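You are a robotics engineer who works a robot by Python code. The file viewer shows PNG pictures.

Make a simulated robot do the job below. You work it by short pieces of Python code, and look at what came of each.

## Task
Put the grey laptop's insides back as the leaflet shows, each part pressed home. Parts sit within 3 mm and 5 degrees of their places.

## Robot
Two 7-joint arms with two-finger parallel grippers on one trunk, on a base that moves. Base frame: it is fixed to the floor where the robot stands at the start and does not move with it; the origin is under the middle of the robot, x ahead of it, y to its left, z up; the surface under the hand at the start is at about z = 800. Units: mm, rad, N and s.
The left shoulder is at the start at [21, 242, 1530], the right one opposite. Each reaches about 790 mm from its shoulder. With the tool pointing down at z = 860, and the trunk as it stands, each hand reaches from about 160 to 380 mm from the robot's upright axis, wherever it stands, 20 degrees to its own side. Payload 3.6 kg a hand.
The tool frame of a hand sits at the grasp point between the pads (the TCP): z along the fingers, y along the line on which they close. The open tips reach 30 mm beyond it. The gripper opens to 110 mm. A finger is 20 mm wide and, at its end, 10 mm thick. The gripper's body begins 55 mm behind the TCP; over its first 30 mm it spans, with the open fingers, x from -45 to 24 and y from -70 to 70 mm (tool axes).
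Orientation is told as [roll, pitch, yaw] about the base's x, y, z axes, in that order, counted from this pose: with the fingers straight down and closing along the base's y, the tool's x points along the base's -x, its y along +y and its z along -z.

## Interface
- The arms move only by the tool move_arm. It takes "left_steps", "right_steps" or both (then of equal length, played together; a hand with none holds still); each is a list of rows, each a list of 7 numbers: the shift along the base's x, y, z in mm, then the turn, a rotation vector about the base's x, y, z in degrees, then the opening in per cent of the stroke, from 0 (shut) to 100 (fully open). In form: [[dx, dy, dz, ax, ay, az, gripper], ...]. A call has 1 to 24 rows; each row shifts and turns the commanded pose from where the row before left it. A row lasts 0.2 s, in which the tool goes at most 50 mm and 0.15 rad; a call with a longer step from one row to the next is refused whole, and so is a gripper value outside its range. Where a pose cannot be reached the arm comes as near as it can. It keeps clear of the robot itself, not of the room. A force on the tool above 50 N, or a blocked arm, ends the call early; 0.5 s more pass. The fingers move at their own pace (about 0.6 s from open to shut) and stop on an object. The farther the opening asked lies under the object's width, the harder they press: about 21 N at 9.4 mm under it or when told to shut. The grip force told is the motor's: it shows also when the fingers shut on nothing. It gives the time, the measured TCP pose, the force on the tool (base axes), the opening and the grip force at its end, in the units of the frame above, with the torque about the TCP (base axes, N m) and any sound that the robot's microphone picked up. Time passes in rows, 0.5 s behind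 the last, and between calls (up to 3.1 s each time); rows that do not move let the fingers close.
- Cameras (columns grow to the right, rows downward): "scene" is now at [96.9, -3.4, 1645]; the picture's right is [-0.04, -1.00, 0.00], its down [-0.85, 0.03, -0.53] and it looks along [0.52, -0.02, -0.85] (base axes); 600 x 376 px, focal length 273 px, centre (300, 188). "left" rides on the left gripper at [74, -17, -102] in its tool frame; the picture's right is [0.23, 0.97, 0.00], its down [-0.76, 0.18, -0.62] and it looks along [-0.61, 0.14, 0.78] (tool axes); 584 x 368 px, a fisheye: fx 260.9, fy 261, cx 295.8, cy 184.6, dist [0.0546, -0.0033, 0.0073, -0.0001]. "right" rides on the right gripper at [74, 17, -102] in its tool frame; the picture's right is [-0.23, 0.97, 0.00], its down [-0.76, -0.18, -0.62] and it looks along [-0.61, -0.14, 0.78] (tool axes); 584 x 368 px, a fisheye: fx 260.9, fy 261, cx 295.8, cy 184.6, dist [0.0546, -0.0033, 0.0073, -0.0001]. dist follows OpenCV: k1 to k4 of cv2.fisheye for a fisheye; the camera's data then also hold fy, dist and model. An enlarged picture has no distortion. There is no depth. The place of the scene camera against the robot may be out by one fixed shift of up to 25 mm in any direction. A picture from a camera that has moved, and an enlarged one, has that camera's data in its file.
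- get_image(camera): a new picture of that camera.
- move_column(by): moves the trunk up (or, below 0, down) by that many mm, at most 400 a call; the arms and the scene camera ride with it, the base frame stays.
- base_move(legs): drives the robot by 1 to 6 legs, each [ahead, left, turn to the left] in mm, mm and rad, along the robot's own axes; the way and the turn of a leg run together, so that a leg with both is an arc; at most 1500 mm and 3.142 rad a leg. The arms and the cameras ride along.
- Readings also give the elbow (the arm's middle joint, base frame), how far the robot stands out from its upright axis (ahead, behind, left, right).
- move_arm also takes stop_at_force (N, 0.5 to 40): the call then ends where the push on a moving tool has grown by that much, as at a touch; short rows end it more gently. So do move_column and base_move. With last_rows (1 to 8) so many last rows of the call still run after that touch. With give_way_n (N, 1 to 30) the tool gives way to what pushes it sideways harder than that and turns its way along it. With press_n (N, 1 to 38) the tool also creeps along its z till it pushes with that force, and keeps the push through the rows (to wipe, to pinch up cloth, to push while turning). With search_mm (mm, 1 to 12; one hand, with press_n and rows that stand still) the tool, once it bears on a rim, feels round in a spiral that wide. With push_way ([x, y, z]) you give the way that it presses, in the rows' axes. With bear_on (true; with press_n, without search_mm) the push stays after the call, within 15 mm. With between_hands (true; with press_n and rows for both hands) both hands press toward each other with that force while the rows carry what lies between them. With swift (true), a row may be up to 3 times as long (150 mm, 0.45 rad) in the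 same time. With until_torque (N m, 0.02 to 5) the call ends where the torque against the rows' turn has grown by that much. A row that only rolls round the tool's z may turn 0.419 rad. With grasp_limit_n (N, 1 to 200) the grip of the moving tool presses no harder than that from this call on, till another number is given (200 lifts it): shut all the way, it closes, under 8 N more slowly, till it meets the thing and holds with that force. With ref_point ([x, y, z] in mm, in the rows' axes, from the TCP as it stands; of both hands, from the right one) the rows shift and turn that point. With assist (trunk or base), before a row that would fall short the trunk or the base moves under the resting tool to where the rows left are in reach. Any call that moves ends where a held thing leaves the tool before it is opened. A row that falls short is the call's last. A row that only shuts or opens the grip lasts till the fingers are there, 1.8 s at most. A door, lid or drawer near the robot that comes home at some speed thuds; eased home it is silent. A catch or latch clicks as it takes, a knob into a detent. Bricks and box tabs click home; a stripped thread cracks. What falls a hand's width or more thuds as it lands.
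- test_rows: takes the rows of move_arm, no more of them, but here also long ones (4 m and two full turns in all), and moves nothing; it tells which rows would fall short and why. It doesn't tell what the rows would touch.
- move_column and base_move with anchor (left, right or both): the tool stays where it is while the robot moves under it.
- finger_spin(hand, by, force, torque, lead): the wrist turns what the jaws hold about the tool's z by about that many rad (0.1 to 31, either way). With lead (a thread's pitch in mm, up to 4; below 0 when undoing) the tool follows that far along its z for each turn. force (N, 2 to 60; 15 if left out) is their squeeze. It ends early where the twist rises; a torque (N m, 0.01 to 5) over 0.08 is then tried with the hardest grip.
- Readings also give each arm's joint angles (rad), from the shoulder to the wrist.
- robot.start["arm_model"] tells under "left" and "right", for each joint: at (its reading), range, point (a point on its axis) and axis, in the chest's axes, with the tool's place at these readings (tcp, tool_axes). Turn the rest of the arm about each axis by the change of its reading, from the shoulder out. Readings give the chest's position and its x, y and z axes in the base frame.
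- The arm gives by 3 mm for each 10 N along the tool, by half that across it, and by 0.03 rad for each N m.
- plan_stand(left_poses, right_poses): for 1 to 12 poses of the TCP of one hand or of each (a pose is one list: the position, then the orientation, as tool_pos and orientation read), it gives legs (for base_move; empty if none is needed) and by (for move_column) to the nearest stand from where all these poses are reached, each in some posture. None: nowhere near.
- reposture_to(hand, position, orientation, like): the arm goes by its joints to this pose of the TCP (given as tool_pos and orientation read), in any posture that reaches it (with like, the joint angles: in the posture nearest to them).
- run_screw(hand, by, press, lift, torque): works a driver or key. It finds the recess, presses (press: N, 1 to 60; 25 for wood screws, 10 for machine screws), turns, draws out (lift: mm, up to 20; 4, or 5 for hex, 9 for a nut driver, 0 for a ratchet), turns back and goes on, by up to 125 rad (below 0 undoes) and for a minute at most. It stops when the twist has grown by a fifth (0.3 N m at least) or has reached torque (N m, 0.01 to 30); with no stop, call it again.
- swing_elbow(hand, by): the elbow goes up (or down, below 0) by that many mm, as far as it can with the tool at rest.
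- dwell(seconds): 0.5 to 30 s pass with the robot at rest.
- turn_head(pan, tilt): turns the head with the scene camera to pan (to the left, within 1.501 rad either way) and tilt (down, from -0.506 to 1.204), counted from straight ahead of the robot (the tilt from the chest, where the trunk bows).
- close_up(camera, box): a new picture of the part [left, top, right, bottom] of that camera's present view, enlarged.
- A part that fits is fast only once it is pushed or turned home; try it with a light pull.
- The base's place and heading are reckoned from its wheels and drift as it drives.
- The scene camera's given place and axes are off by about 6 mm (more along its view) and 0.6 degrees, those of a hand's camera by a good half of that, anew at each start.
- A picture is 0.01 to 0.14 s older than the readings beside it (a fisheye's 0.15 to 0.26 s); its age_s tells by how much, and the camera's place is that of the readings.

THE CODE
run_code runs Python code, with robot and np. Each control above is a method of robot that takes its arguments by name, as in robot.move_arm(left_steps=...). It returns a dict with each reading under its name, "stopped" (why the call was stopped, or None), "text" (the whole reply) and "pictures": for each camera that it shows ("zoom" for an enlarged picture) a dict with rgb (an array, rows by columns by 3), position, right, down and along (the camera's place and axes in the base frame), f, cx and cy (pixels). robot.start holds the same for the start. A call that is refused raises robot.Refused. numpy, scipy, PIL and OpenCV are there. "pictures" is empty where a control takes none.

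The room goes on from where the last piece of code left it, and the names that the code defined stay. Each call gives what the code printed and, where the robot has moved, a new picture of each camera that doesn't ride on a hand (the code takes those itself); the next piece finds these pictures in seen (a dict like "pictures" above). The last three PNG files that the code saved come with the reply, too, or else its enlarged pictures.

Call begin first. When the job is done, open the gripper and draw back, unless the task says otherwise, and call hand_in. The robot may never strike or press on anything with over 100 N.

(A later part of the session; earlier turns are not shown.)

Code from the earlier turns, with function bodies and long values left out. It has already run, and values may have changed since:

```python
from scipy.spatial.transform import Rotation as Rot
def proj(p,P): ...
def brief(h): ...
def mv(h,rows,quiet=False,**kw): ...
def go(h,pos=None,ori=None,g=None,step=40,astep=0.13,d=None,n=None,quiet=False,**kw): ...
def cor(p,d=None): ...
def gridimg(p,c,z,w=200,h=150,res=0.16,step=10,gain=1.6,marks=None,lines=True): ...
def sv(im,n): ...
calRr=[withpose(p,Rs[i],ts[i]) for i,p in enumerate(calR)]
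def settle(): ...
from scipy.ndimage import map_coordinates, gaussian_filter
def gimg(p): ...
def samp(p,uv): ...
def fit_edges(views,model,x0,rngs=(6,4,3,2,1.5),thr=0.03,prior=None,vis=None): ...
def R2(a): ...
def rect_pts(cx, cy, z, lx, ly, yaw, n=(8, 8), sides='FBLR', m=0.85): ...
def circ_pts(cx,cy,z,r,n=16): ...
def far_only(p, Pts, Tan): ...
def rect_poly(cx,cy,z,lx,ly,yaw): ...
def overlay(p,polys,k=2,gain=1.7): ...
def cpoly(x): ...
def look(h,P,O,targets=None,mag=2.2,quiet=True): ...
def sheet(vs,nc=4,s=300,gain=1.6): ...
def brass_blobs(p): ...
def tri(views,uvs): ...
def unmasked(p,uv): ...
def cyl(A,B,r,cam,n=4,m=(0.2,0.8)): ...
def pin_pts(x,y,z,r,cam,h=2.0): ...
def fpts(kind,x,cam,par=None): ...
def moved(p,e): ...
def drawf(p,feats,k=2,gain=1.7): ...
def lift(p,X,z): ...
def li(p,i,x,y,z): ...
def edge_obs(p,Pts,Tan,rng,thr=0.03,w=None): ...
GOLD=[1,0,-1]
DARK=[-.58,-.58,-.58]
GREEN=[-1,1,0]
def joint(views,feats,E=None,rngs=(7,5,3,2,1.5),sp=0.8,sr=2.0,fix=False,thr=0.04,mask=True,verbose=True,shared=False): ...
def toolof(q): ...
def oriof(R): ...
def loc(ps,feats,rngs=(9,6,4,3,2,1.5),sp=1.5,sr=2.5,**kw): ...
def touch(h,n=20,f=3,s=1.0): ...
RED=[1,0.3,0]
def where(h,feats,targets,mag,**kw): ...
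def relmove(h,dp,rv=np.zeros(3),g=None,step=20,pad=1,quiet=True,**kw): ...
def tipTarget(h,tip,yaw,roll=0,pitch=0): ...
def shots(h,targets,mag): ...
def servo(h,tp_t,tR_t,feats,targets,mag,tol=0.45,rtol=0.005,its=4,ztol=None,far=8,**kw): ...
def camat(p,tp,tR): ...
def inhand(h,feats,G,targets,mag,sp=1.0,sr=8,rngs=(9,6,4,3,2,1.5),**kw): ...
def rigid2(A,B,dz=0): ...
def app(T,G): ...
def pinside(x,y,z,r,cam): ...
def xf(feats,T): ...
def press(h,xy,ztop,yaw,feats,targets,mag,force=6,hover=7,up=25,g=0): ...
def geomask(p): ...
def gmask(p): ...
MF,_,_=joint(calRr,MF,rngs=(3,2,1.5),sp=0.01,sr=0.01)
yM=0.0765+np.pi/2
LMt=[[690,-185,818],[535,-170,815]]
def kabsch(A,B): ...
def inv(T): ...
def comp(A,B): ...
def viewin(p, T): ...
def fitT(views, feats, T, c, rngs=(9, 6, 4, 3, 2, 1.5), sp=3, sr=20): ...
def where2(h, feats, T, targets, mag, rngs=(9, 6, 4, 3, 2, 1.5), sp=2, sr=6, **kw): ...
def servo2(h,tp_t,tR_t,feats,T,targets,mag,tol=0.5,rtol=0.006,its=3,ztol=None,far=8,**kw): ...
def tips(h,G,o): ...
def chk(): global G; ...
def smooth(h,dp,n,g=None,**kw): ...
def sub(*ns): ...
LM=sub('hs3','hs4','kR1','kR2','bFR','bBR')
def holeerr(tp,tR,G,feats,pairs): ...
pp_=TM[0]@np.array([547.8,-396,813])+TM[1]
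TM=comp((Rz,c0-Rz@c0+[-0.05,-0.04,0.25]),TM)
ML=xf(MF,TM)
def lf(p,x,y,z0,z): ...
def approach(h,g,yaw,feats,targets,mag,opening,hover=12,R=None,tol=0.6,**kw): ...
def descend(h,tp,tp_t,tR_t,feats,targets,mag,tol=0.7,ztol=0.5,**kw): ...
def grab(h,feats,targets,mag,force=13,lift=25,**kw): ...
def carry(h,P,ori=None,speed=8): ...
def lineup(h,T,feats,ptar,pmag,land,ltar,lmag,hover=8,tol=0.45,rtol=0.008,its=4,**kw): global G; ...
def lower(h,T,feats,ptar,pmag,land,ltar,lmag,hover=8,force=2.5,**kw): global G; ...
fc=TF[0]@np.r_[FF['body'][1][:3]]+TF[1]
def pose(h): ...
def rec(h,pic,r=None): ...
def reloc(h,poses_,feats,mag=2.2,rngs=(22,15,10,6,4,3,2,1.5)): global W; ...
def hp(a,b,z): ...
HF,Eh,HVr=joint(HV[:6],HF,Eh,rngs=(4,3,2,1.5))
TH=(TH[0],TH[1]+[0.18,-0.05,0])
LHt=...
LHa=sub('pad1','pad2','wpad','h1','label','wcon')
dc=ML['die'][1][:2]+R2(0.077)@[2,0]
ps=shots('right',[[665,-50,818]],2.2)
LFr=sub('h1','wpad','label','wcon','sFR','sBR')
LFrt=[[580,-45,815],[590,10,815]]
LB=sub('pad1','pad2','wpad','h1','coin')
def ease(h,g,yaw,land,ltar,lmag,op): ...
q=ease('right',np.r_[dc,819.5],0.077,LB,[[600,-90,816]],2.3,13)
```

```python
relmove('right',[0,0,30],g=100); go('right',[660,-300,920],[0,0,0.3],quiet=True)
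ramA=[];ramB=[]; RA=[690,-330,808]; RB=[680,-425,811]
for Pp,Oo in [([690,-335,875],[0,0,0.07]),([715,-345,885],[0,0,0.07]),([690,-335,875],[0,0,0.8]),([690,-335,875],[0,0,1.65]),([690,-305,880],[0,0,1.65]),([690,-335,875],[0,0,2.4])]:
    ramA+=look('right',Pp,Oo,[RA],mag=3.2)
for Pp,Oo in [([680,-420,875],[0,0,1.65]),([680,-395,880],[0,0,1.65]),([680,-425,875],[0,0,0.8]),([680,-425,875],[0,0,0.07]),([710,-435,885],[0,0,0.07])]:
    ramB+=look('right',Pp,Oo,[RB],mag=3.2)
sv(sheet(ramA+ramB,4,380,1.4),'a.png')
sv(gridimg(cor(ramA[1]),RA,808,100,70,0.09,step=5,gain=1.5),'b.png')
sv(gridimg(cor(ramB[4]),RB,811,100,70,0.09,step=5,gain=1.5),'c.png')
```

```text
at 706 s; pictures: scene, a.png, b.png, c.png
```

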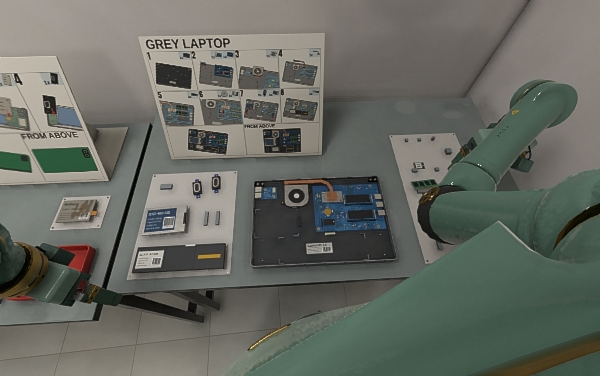

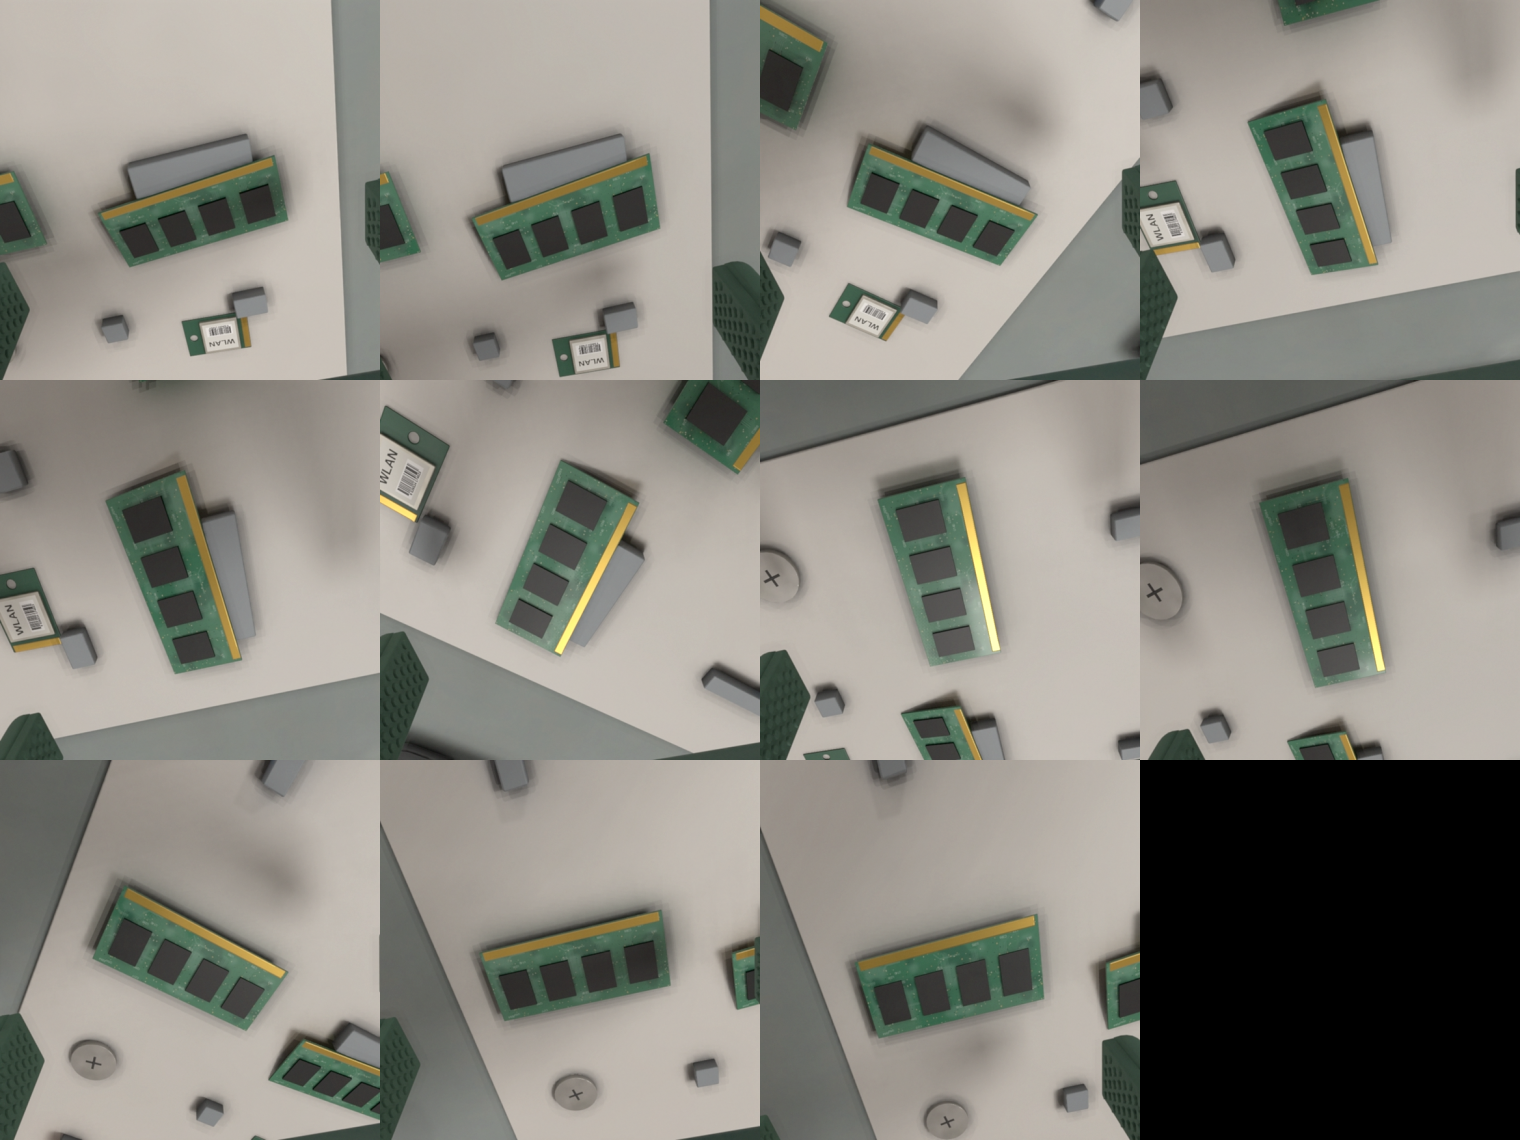

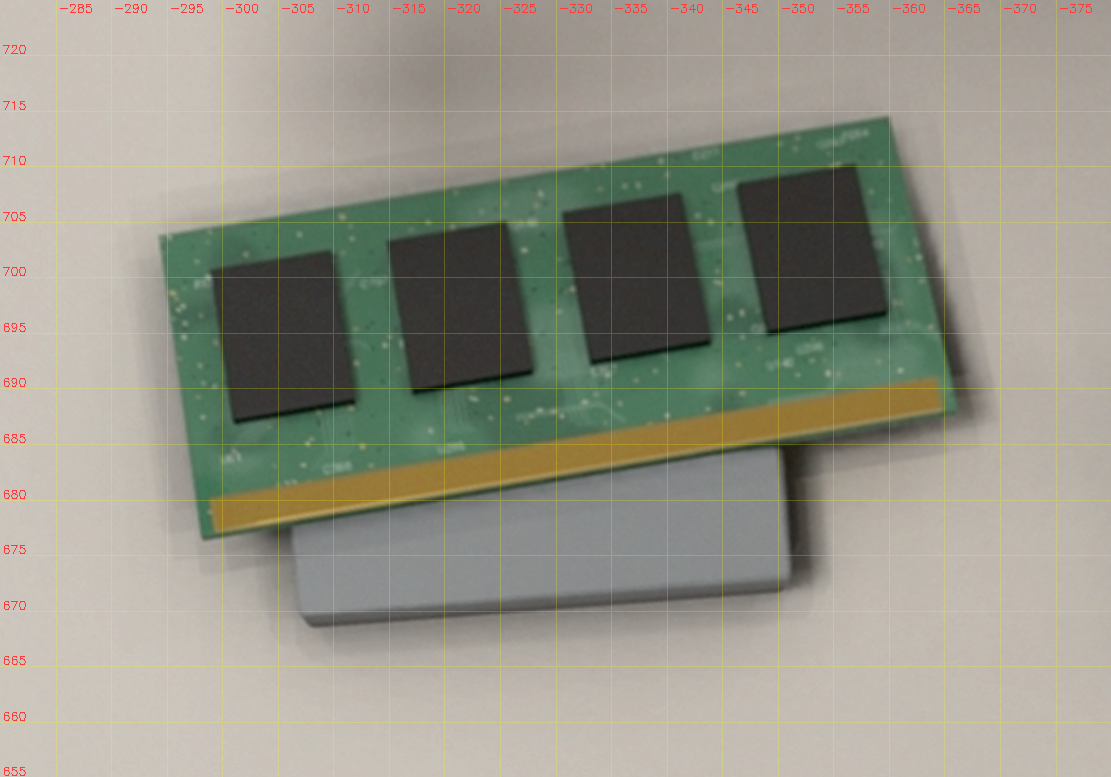

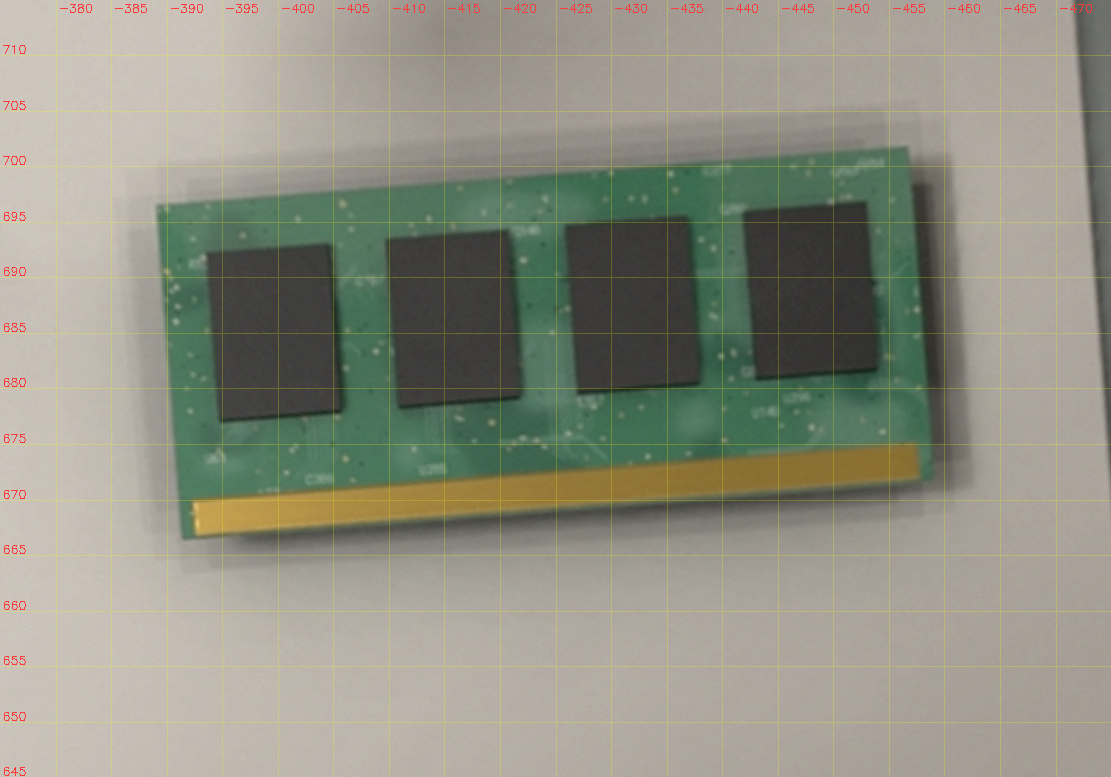

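```python
BV=[cor(p) for p in ramB]
def rb(a,b,z,c=(684.1,-424.0),yaw=0.077): return np.r_[np.array(c)+R2(yaw)@[a,b],z]
RF={'pcb':['r',np.r_[rb(0,0,811),30,67.6,.077],[3,3,3,.3,.3,.01],dict(n=(6,12),sides='FLR',m=0.85),GREEN]}
for i,b in enumerate((24,8,-8,-24)): RF['c%d'%i]=['r',np.r_[rb(3,b,812),15,11,.077],[3,3,3,.3,.3,.01],dict(n=(4,3),m=0.7),DARK]
RF['gold']=['r',np.r_[rb(-13.3,0,811),3.2,65,.077],[3,3,3,.3,.3,.01],dict(n=(1,12),sides='F',m=0.85),GOLD]
RF,Eb,BVr=joint(BV,RF,rngs=(9,6,4,2,1.5))
RF['pcb'][4]=DARK; RF['pcb'][3]=dict(n=(6,12),sides='FBLR',m=0.85)
RF2,Eb,BVr=joint(BV,RF,Eb,rngs=(2,1.5))
sv(np.hstack([drawf(BVr[i],RF2,1,1.4) for i in (0,4)]),'a.png')
def mp(a,b,z,pad): return np.r_[MF[pad][1][:2]+R2(0.0765)@[a,b],z]
for p in calRr: p.pop('gm2',None)
SK={}
for k,pad in ((1,'pad1'),(2,'pad2')):
    SK['bar%d'%k]=['r',np.r_[mp(-16.5,0,815.5,pad),4,70,.0765],[1,1,1,.3,.3,.002],dict(n=(2,12),sides='FB',m=0.85),None]
    for s,nm in ((1,'L'),(-1,'R')): SK['rail%d%s'%(k,nm)]=['r',np.r_[mp(-2.2,s*35.5,815.2,pad),24.6,2,.0765],[.01,1,1,.01,.3,.002],dict(n=(8,1),sides='LR',m=0.85),RED]
SK,_,_=joint(calRr,SK,rngs=(2,1.5),sp=.01,sr=.01)
for n,f_ in SK.items(): print(n,(R2(-0.0765)@(f_[1][:2]-MF['pad'+n[4 if n[0]=='r' else 3]][1][:2])).round(2),f_[1][2:5].round(2))
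```

```text
pcb [683.309, -423.818, 812.383, 29.996, 67.421, 0.076] 5 inl 0.97 med 0.11
c0 [684.069, -399.818, 813.312, 15.21, 11.387, 0.077] 5 inl 0.94 med 0.17
c1 [685.256, -415.738, 813.37, 15.212, 11.345, 0.075] 5 inl 0.94 med 0.19
c2 [686.473, -431.615, 813.314, 15.207, 11.318, 0.076] 5 inl 0.94 med 0.13
c3 [687.764, -447.431, 813.079, 15.22, 11.193, 0.079] 5 inl 0.96 med 0.22
gold [670.412, -425.057, 812.656, 3.198, 65.0, 0.075] 5 inl 1.00 med 0.10
pcb [683.18, -423.756, 812.629, 30.196, 67.344, 0.077] 5 inl 0.96 med 0.12
c0 [683.972, -399.842, 813.494, 15.217, 11.403, 0.077] 5 inl 0.94 med 0.15
c1 [685.153, -415.758, 813.569, 15.218, 11.356, 0.074] 5 inl 0.94 med 0.17
c2 [686.364, -431.631, 813.538, 15.209, 11.321, 0.076] 5 inl 0.94 med 0.13
c3 [687.65, -447.441, 813.331, 15.224, 11.197, 0.08] 5 inl 0.96 med 0.21
gold [670.315, -425.072, 812.869, 3.197, 65.0, 0.075] 5 inl 1.00 med 0.09
bar1 [576.423, -408.405, 814.958, 3.837, 70.0, 0.076] 15 inl 0.98 med 0.06
rail1L [587.833, -371.806, 815.581, 24.6, 1.359, 0.076] 15 inl 0.98 med 0.10
rail1R [593.259, -442.241, 815.301, 24.6, 2.285, 0.077] 14 inl 0.96 med 0.30
bar2 [532.423, -411.832, 815.3, 3.893, 70.0, 0.076] 15 inl 0.95 med 0.11
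rail2L [543.958, -375.567, 815.154, 24.6, 2.176, 0.077] 15 inl 0.91 med 0.22
rail2R [549.385, -445.634, 815.128, 24.6, 2.31, 0.076] 15 inl 0.97 med 0.30
bar1 [-16.36   0.  ] [814.96   3.84  70.  ]
rail1L [-2.19 35.62] [815.58  24.6    1.36]
rail1R [ -2.16 -35.02] [815.3   24.6    2.28]
bar2 [-16.49   0.  ] [815.3    3.89  70.  ]
rail2L [-2.22 35.28] [815.15  24.6    2.18]
rail2R [ -2.16 -35.  ] [815.13  24.6    2.31]
at 706 s; pictures: a.png
```

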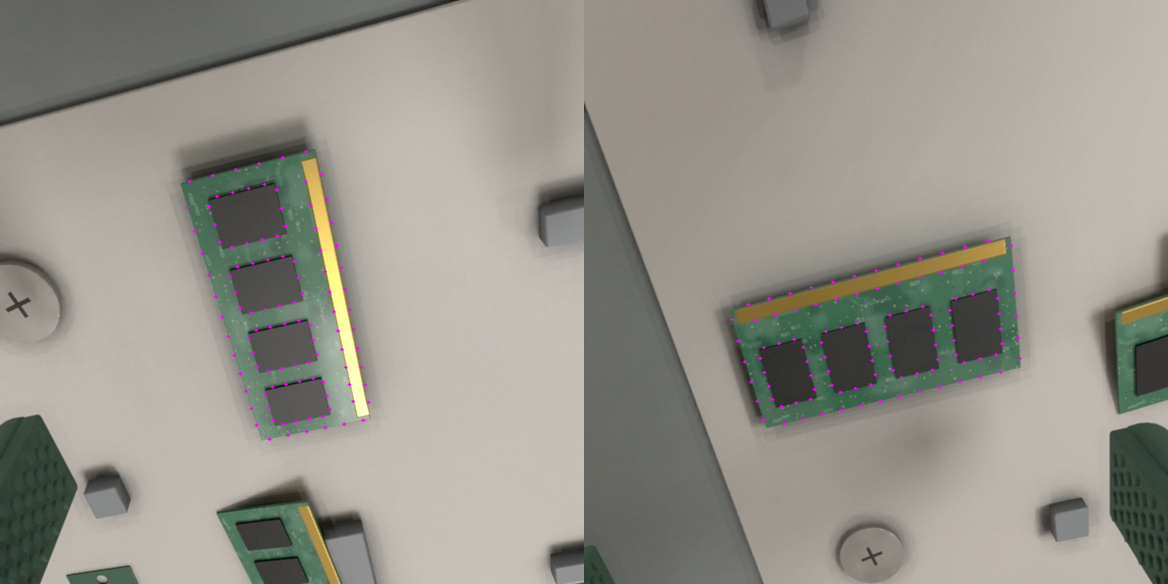

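```python
RF=RF2; RF['pcb'][4]=None
c=RF['pcb'][1]; yR=0.0762; Rc=np.r_[c[:2],812.6]
def ramT(pad,dx=1.2):
    pc_=ML[pad][1]; yaw=0.0765+np.arctan2(TM[0][1,0],TM[0][0,0]); R=Rot.from_euler('z',yaw-yR).as_matrix()
    tgt=np.r_[pc_[:2]+R2(yaw)@[dx,0.05],817.9]; return R,tgt-R@Rc
gR=Rc+[0,0,-2.8]
(tp,tR,q),tp_t,tR_t=approach('right',gR,yR+np.pi/2,RF,[Rc],3,36,hover=11)
tp,tR,q=descend('right',tp,tp_t,tR_t,RF,[Rc],3,ztol=0.35)
G,q=grab('right',RF,[Rc],3,force=9,lift=8)
print(tips('right',G,30))
sv(drawf(q[0],RF,2,1.5),'a.png')
```

```text
every row is in reach
   fit: pcb:19/30 c0:14/14 c1:14/14 c2:14/14 c3:13/14 gold:12/12 E [-1.03  0.81  0.44 -0.62 -0.46 -0.47] sd [0.09 0.09 0.2  2.16 2.41 1.22]
   err [ 0.52 -0.91  2.18] [-2.5  7.  -2.5]
   err [-0.56 -0.34 -0.1 ] [-2.1 -1.  -2.1]
   err [-0.55 -0.47  0.38] [-1.  -2.3 -1.6]
   fit: pcb:20/30 c0:14/14 c1:14/14 c2:14/14 c3:14/14 gold:12/12 E [-0.36  0.53  0.03 -0.66 -0.17  0.91] sd [0.07 0.09 0.19 2.08 2.38 1.18]
   err [-0.38  0.9  -0.1 ] [-1.4 -3.1 -2.1]
   err [ 0.8   0.8  -0.21] [ 0.3 -2.8 -1.5]
   err [ 0.23 -0.49 -0.46] [-2.  -3.1 -2. ]
   err [-0.02 -0.64 -0.12] [-2.1 -3.  -2. ]
right pos [682.7, -425.1, 838.6] ori [0.003, -0.002, 1.644] F [-0.5, -0.1, 0.0] T [0.03, -0.01, 0.01] open 29.5 gf 7.8 elbow [428.3, -283.9, 1007.7]
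   fit: pcb:13/22 c0:14/14 c1:14/14 c2:14/14 c3:13/14 gold:12/12 E [ 0.11  0.03  0.97 -0.92 -2.22  1.89] sd [0.17 0.09 0.25 3.72 6.21 1.41]
after 4 mm [ 0.01 -0.02  0.07] [ 0.49  0.47 -1.01]
   fit: pcb:15/23 c0:14/14 c1:14/14 c2:14/14 c3:13/14 gold:12/12 E [ 0.01  0.    0.06 -1.    0.27  0.16] sd [0.15 0.09 0.24 3.69 5.81 1.4 ]
after lift [ 0.02 -0.01  0.12] [ 0.83  1.45 -0.85]
right pos [683.0, -425.8, 846.0] ori [0.003, -0.002, 1.644] F [0.5, 1.1, -0.3] T [0.02, -0.03, 0.02] open 29.5 gf 7.7 elbow [429.8, -289.9, 1010.3]
[809.62 809.61 809.63 809.62]
at 727 s; pictures: scene, a.png
```

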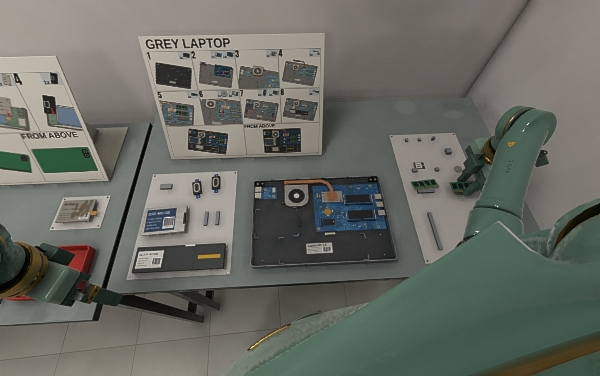

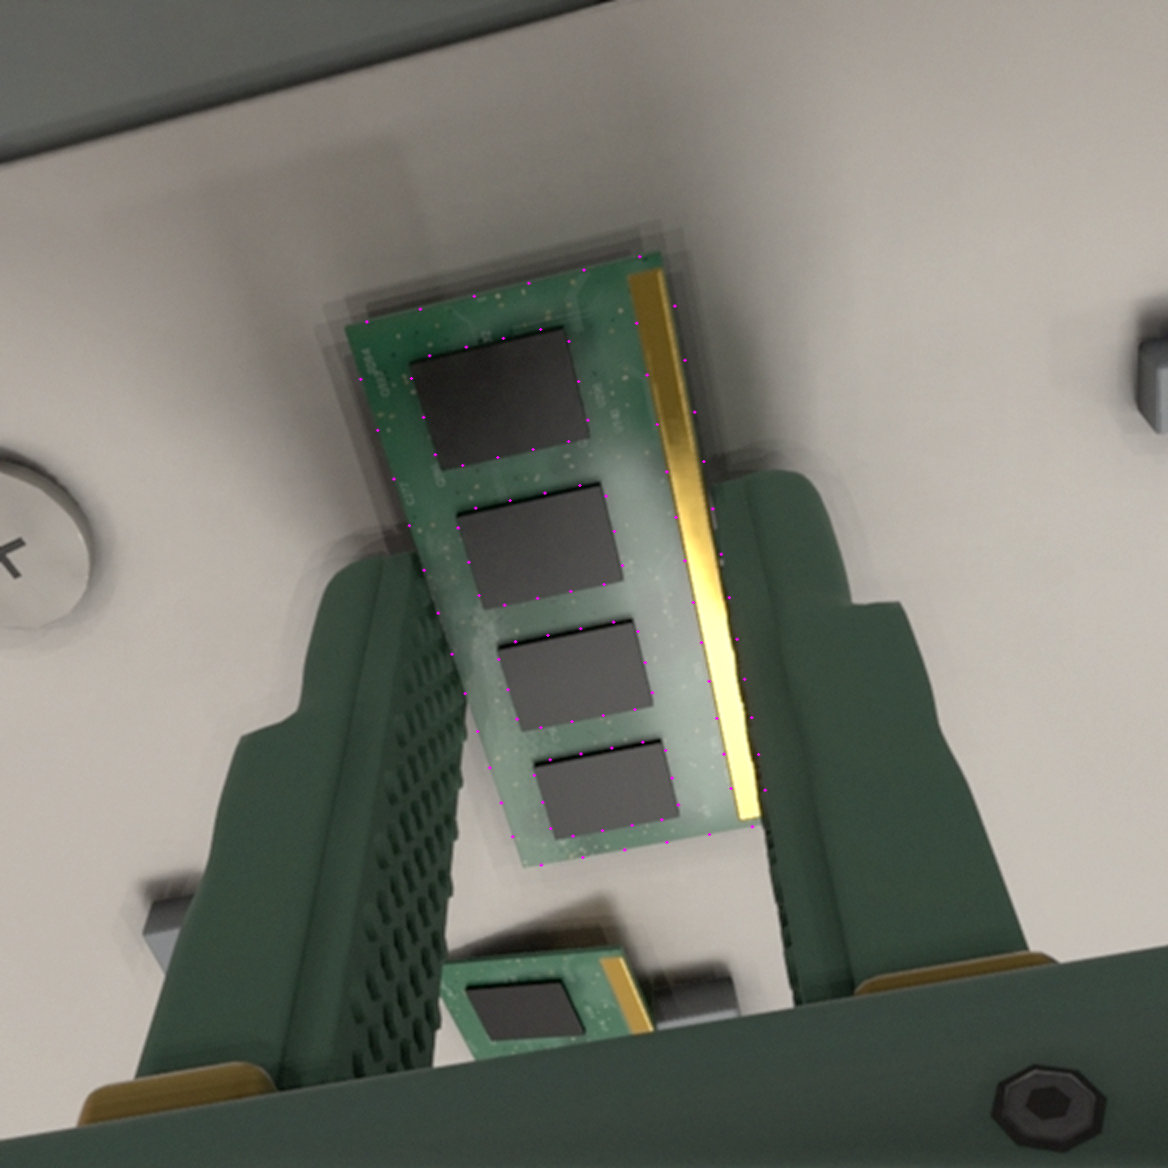

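```python
TR1=ramT('pad1'); tp_t,tR_t=app(TR1,G); print(tp_t,oriof(tR_t))
smooth('right',[0,0,20],8,quiet=True)
ok=carry('right',[tp_t[0],tp_t[1],866],oriof(tR_t))
LR1=sub('h2','h3','pad2','wpad','h1'); LR1t=[[680,-175,816],[595,-160,816]]
tp,tR,q=lineup('right',TR1,RF,[Rc],3,LR1,LR1t,[3,2.3],hover=5.5,tol=0.3,rtol=0.006,its=6)
sv(np.hstack([drawf(a,LR1,1,1.6) for a in q]),'a.png')
```

```text
[ 649.55 -143.18  842.92] [ 0.   -0.    1.65]
right pos [645.4, -145.6, 865.5] ori [-0.005, 0.0, 1.645] F [-0.2, 0.2, -0.2] T [-0.01, -0.03, 0.01] open 29.5 gf 7.6 elbow [366.5, -199.6, 997.1]
hold change [-0.08  0.01  0.05] [-1.68  3.08 -3.04]
   fit: h3:1/6 h2:2/3 pad2:3/3 E [-0.5   0.52  0.03  0.03 -0.14  0.89] sd [0.21 0.19 0.33 2.49 2.47 2.2 ]
   err [ 4.26  0.48 -2.17] [-4.1  3.  -2.1]
   err [-0.22 -0.42  0.94] [-4.   2.4 -2.2]
   err [-1.38  0.43 -0.12] [ 5.1 -6.2 -0.8]
   err [-4.02 -0.53  0.14] [-5.2  2.3 -5.1]
   err [ 2.29 -0.86  3.92] [ 4.3  2.3 10.5]
   err [ 0.32  0.01 -0.6 ] [-3.   2.5  2.6]
   err [ 2.02  0.16 -2.85] [-4.5  2.4 -4.1]
at 749 s; pictures: scene, a.png
```

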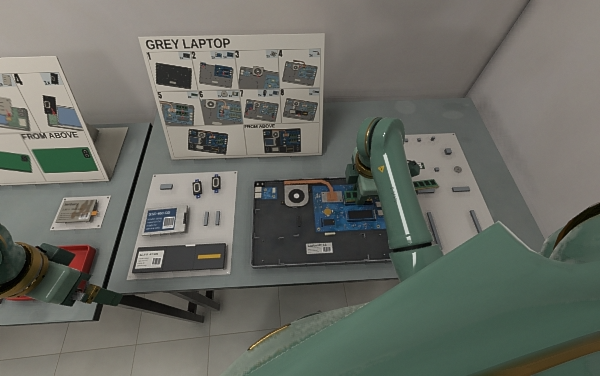

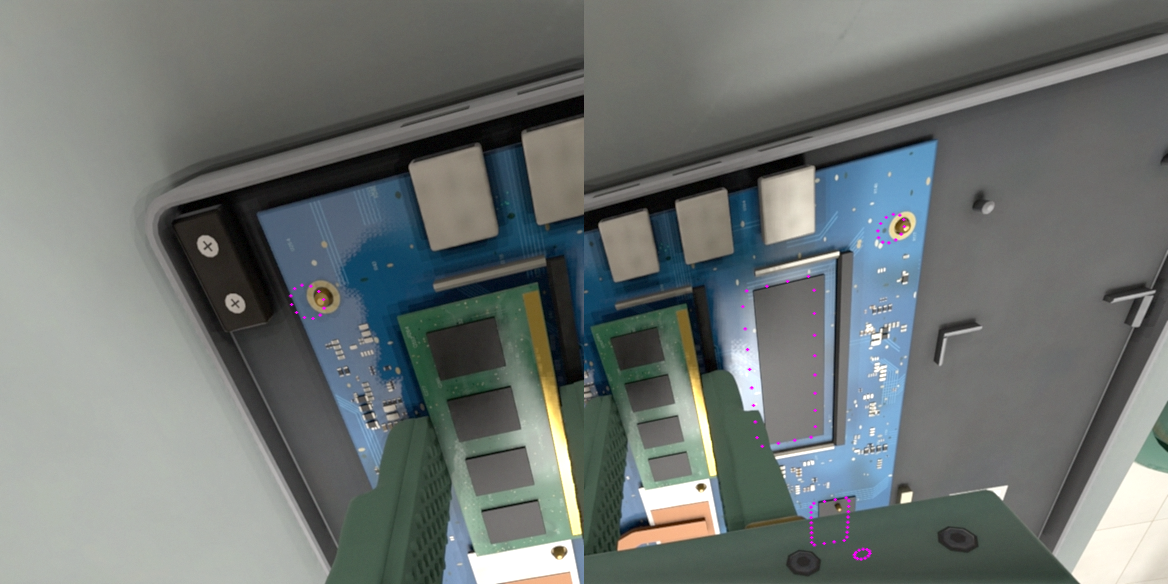

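```python
def coarse(vs,feats,rad=7,step=0.5):
    gx=np.arange(-rad,rad+.01,step); D=np.stack(np.meshgrid(gx,gx,indexing='ij'),-1).reshape(-1,2); D=np.c_[D,np.zeros(len(D))]; S=np.zeros(len(D)); N=0
    for p in vs:
        cam=np.array(p['position']); sg=0.5*p['f']/150; g=np.stack([gaussian_filter(c,sg) for c in gimg(p)]); gy,gx_=np.gradient(g,axis=(1,2))
        for n,f_ in feats.items():
            P,T=fpts(f_[0],f_[1],cam,f_[3]); uv=proj(p,P); ok=((uv>10)&(uv<574)).all(1)&((P-cam)@p['along']>5)
            if not ok.any(): continue
            ok&=unmasked(p,uv)
            if ok.sum()<3: continue
            P,T,uv=P[ok],T[ok],uv[ok]; t=proj(p,P+0.2*T)-uv; t/=np.linalg.norm(t,axis=1,keepdims=True); nr=np.stack([-t[:,1],t[:,0]],1)
            U=proj(p,(P[None]-D[:,None]).reshape(-1,3)); ui=np.clip(U.round().astype(int),0,583); nn=np.tile(nr,(len(D),1))
            d=(gx_[:,ui[:,1],ui[:,0]]*nn[:,0]+gy[:,ui[:,1],ui[:,0]]*nn[:,1]).T*sg
            w=f_[4] if len(f_)>4 else None; v=np.linalg.norm(d,axis=1) if w is None else -(d@np.array(w,float))
            S+=np.clip(v,-0.12,0.12).reshape(len(D),-1).sum(1); N+=len(P)
    return D[S.argmax()]
class Lost(Exception): pass
def fitq(vs,feats):
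    n=i=0
    for p in vs:
        for k,f_ in feats.items():
            P,T=fpts(f_[0],f_[1],np.array(p['position']),f_[3]); uv=proj(p,P); vis=((uv>8)&(uv<576)).all(1)&((P-p['position'])@p['along']>5)
            if not vis.any(): continue
            vis&=unmasked(p,uv); o,nr,ok=edge_obs(p,P,T,2*p['f']/500,0.04,f_[4] if len(f_)>4 else None)
            r=np.abs(((uv-o)*nr).sum(1))/max(1,p['f']/500); n+=vis.sum(); i+=(vis&ok&(r<1.0)).sum()
    return i,n
def loc(ps,feats,rngs=(5,4,3,2,1.5),sp=1.5,sr=2.5,minq=0.55,**kw):
    vs=[cor(p) for p in ps]
    for v in vs[1:]:
        for k in ('position','right','down','along','tp'): v[k]=vs[0][k]
    for v in vs: gimg(v); gmask(v)
    d=coarse(vs,feats); vs=[moved(v,np.r_[d,0,0,0]) for v in vs]
    for v in vs: v['tp']=v['tp']+d
    _,E,q=joint(vs,feats,rngs=rngs,sp=sp,sr=sr,fix=True,shared=True,**kw)
    i,n=fitq(q,feats)
    if kw.get('verbose',True): print('   coarse',d[:2],'inliers',i,n)
    if i<minq*n or i<15:
        global lastq; lastq=q; raise Lost(f'{i}/{n} coarse {d}')
    return q
tp,tR,q=where('right',LR1,LR1t,[3,2.3]); tp_t,tR_t=app(TR1,G); print(tp_t-tp,brief('right'))
sv(np.hstack([drawf(a,LR1,1,1.6) for a in q]),'a.png')
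```

```text
fit: h3:12/12 h2:12/12 pad2:16/18 wpad:6/6 E [ 0.21 -0.22  0.61  0.45 -0.11  3.29] sd [0.11 0.09 0.15 1.86 2.21 0.93]
   coarse [3. 1.] inliers 46 49
[-1.46  0.08 -9.26] right pos [647.6, -145.8, 851.9] ori [-0.005, 0.0, 1.645] F [0.4, 0.4, -1.1] T [0.02, 0.0, 0.02] open 29.5 gf 8.1 elbow [366.8, -209.1, 995.4]
at 749 s; pictures: scene, a.png
```

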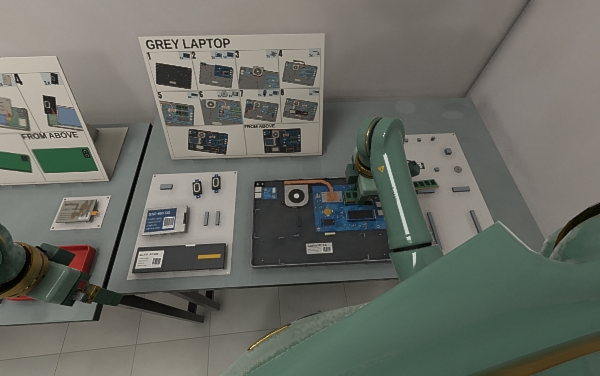

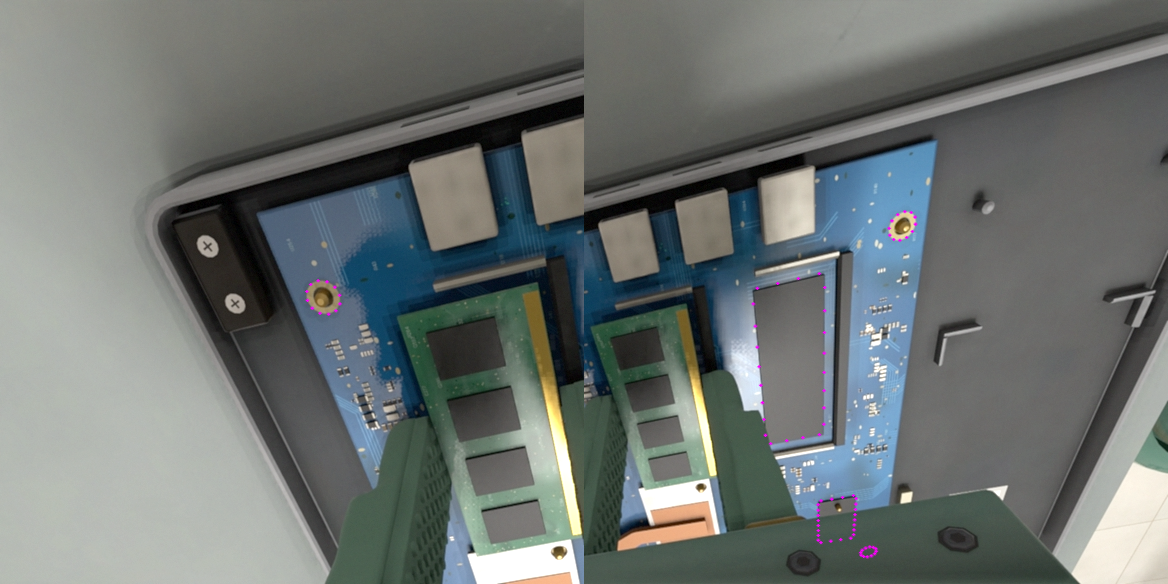

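```python
relmove('right',tp_t+[0,0,5.8]-tp,step=1.5,stop_at_force=2)
G2,_=inhand('right',RF,G,[Rc],3,verbose=False); print(G2[0]-G[0]); G=G2; tp_t,tR_t=app(TR1,G)
tp,tR,q=servo('right',tp_t+[0,0,5.0],tR_t,LR1,LR1t,[3,2.3],tol=0.3,rtol=0.007,its=6,ztol=0.6)
def ramerr(tp,tR,T):
    Tn=comp((tR,tp),inv((G[1],G[0]))); P=rect_poly(*Rc,30,67.6,yR)[:4]
    return (P@Tn[0].T+Tn[1]-(P@T[0].T+T[1])).round(2)
print(ramerr(tp,tR,TR1)); print(brief('right'))
sv(drawf(q[0],LR1,2,1.6),'a.png')
```

```text
[-0.01  0.03  0.13]
   fit: h3:12/12 h2:12/12 pad2:16/18 wpad:4/4 E [-0.07  0.19 -0.53  0.47 -0.34  3.95] sd [0.1  0.09 0.14 1.96 2.23 0.98]
   coarse [2.5 0.5] inliers 45 47
   err [-0.09  0.61 -0.19] [-8.3  2.6 -6.6]
   err [-0.35  0.23 -0.82] [ 0.9  2.9 -6.8]
   err [0.62 0.03 0.47] [-0.1  3.6  2.2]
   err [0.52 0.13 0.46] [0.4 3.8 2.2]
   err [ 0.24 -0.07 -0.14] [1.  3.  1.9]
[[-0.1   0.02  5.14]
 [-0.23  0.01  5.22]
 [-0.23  0.07  5.13]
 [-0.11  0.08  5.05]]
right pos [646.9, -146.4, 848.1] ori [-0.004, 0.01, 1.635] F [-0.7, 0.0, -0.9] T [-0.01, -0.02, 0.01] open 29.5 gf 6.8 elbow [365.5, -205.4, 994.3]
at 756 s; pictures: scene, a.png
```

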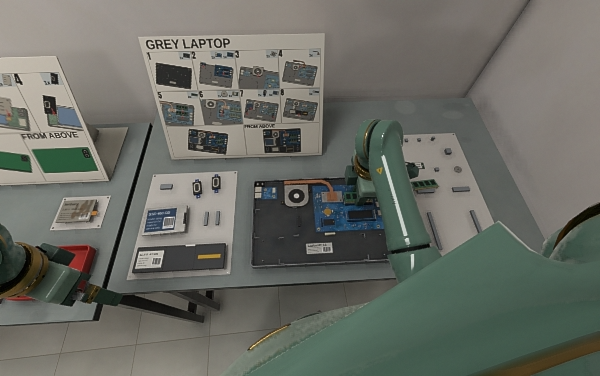

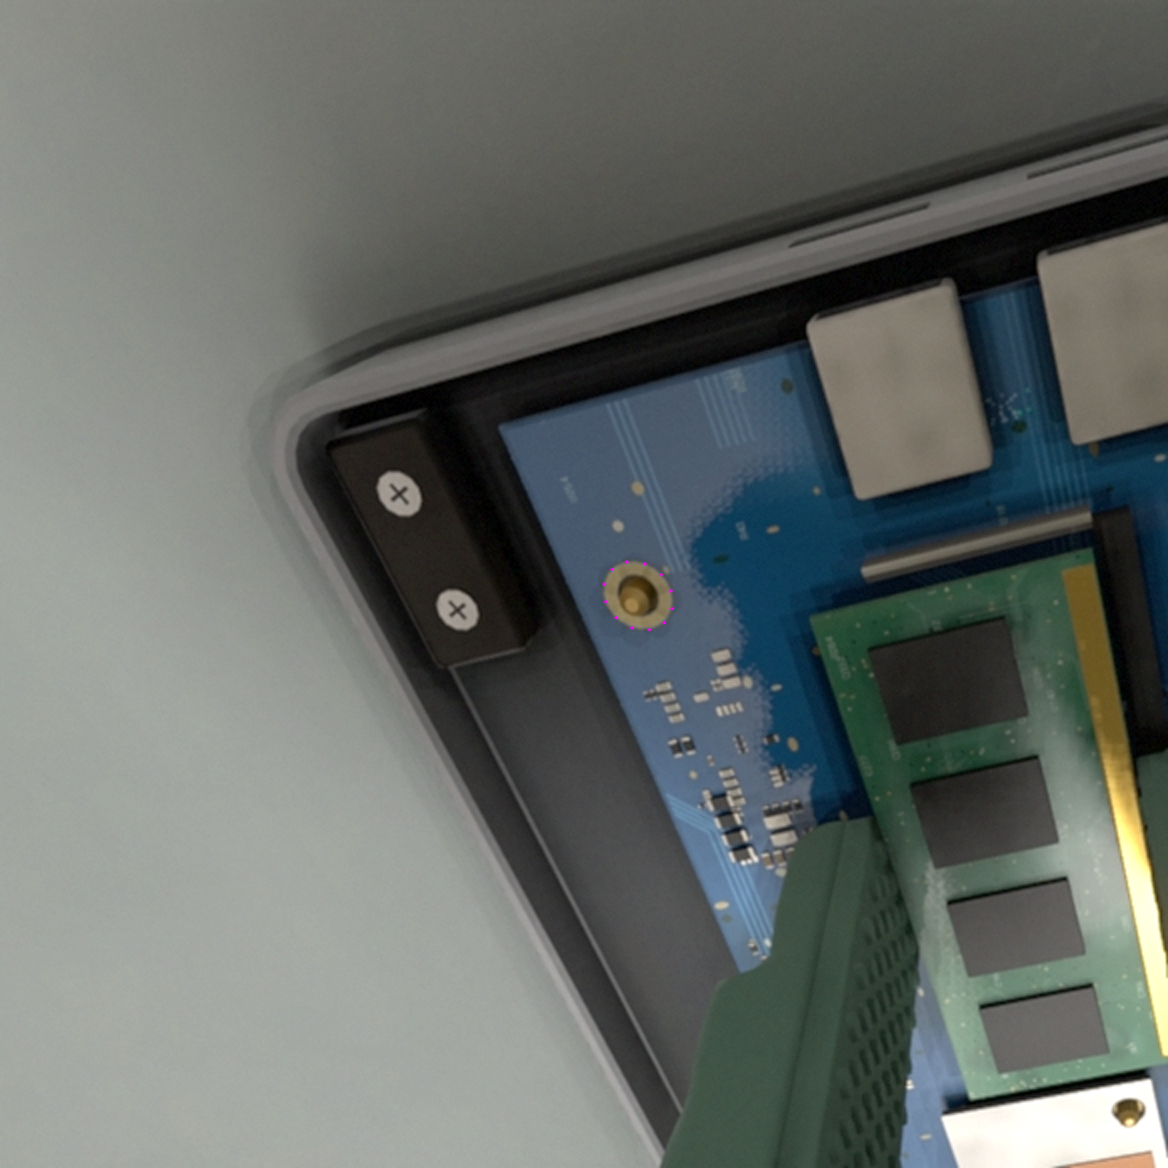

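```python
relmove('right',[0.1,0,-0.9],step=0.5,pad=2,stop_at_force=1.5)
tp,tR,q=where('right',LR1,LR1t,[3,2.3],verbose=False); e=ramerr(tp,tR,TR1); print(e)
if np.abs(e[:,1]).max()<0.45 and e[:,0].min()>-0.4 and e[:,0].max()<0.8:
    mv('right',[[0,0,0,0,0,0,34/1.1]]*5)
    relmove('right',[0,0,14],step=3)
    tp,tR,q=where('right',LR1,LR1t+[[649,-145,818]],[3,2.3,3],verbose=False)
    T=fitT([q[2]],RF,TR1,Rc,rngs=(6,4,3,2,1.5),sp=2,sr=40); P=rect_poly(*Rc,30,67.6,yR)[:4]; print((P@T[0].T+T[1]-(P@TR1[0].T+TR1[1])).round(2))
    sv(drawf(q[2],xf(RF,TR1),2,1.6),'a.png')
```

```text
[[0.12 0.22 4.49]
 [0.01 0.21 4.59]
 [0.   0.26 4.54]
 [0.12 0.27 4.44]]
right pos [647.0, -145.8, 847.8] ori [0.004, 0.008, 1.635] F [0.1, 0.7, 1.3] T [0.01, -0.01, -0.02] open 34.7 gf 0.1 elbow [368.6, -204.3, 999.4]
   fit: pcb:28/32 c0:14/14 c1:14/14 c2:14/14 c3:13/14 gold:12/12 E [-0.1  -0.09 -0.22 -7.9  -4.23  1.5 ] sd [ 0.04  0.14  0.32  5.37 10.59  1.55]
[[ 0.16  0.07  0.44]
 [ 0.06  0.06 -0.11]
 [ 0.05  0.1  -0.  ]
 [ 0.15  0.11  0.55]]
at 761 s; pictures: scene, a.png
```

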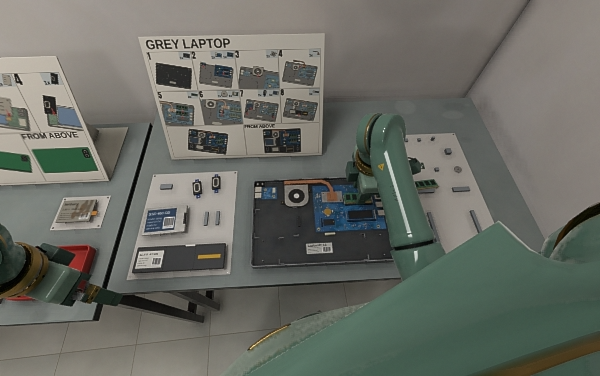

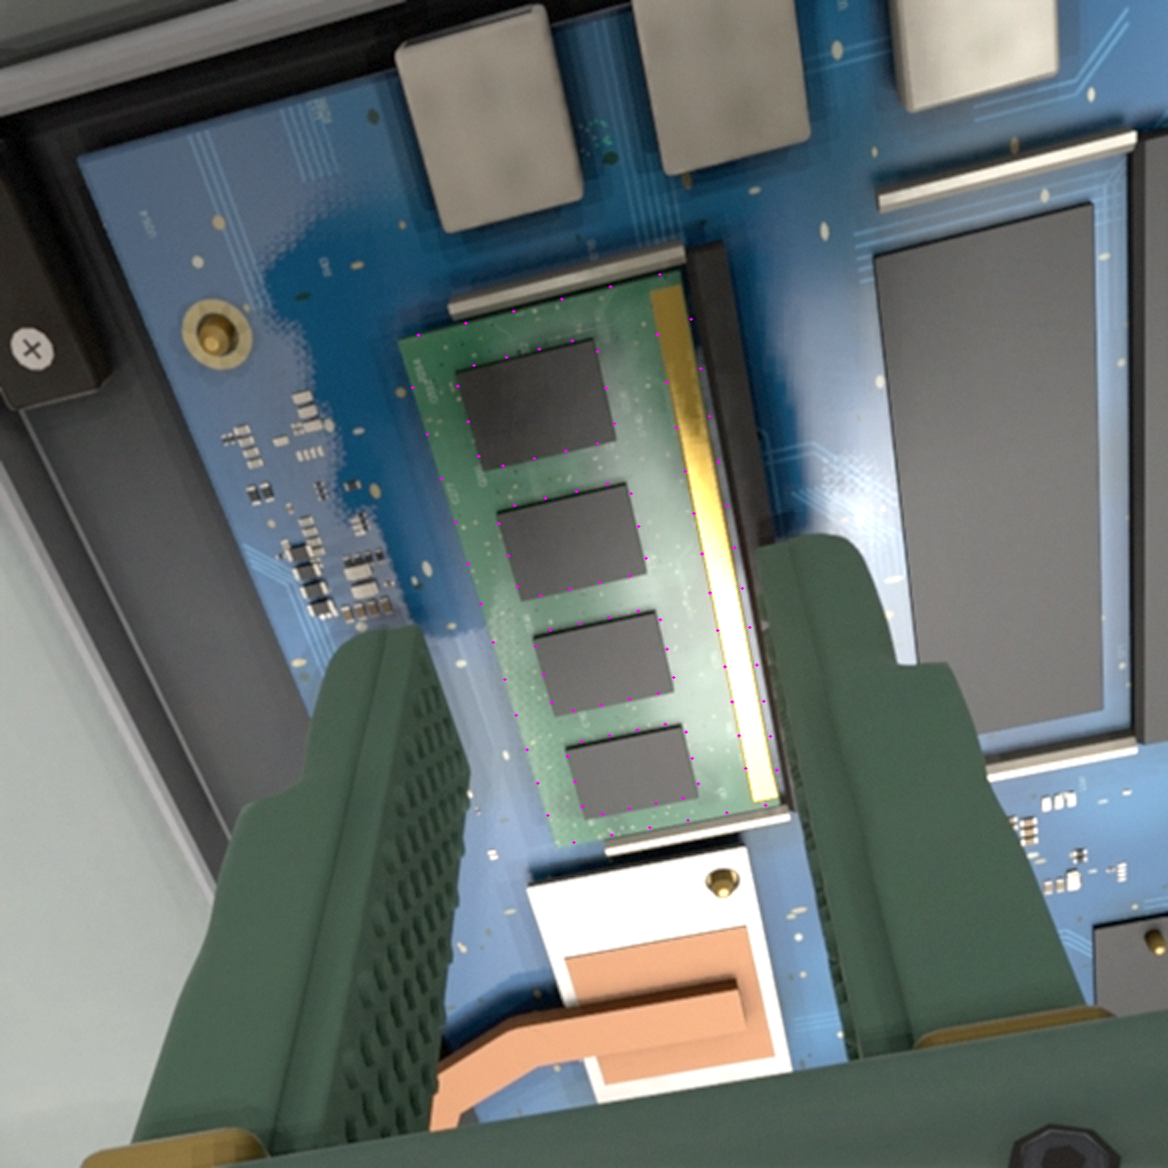

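```python
rc1=TR1[0]@Rc+TR1[1]
mv('right',[[0,0,0,0,0,0,0]]*6,quiet=True)
q=press('right',rc1[:2]+[0.5,0],819.0,yM,LR1,LR1t,[3,2.3],force=6)
```

```text
fit: h3:12/12 h2:12/12 pad2:20/24 wpad:12/12 E [ 0.19 -0.56  0.46  1.45  0.29  3.13] sd [0.12 0.1  0.15 1.88 2.17 0.85]
   coarse [1.5 1. ] inliers 60 60
   err [ 0.05 -0.51 -0.02] [2.1 4.4 3. ]
  >> heard: snap | stopped in row 13 (right hand): the force on the tool changed by as much as was asked; the commanded pose now lies on the row's line, as far along as the tool got
right pos [647.0, -146.8, 847.3] ori [-0.003, 0.002, 1.637] F [-1.1, 0.3, 2.3] T [-0.03, 0.0, 0.0] open 0.3 gf 9.8 elbow [367.6, -202.7, 996.7]
tip [ 648.8  -144.45  819.31]
right pos [647.0, -146.8, 847.2] ori [-0.005, 0.002, 1.637] F [-1.3, -1.6, 6.4] T [0.0, 0.06, 0.01] open 0.3 gf 8.6 elbow [364.4, -200.7, 999.2]
tip after [ 648.85 -144.43  819.22]
at 775 s; pictures: scene, 1660_zoom.png, 1664_zoom.png, 1665_zoom.png
```

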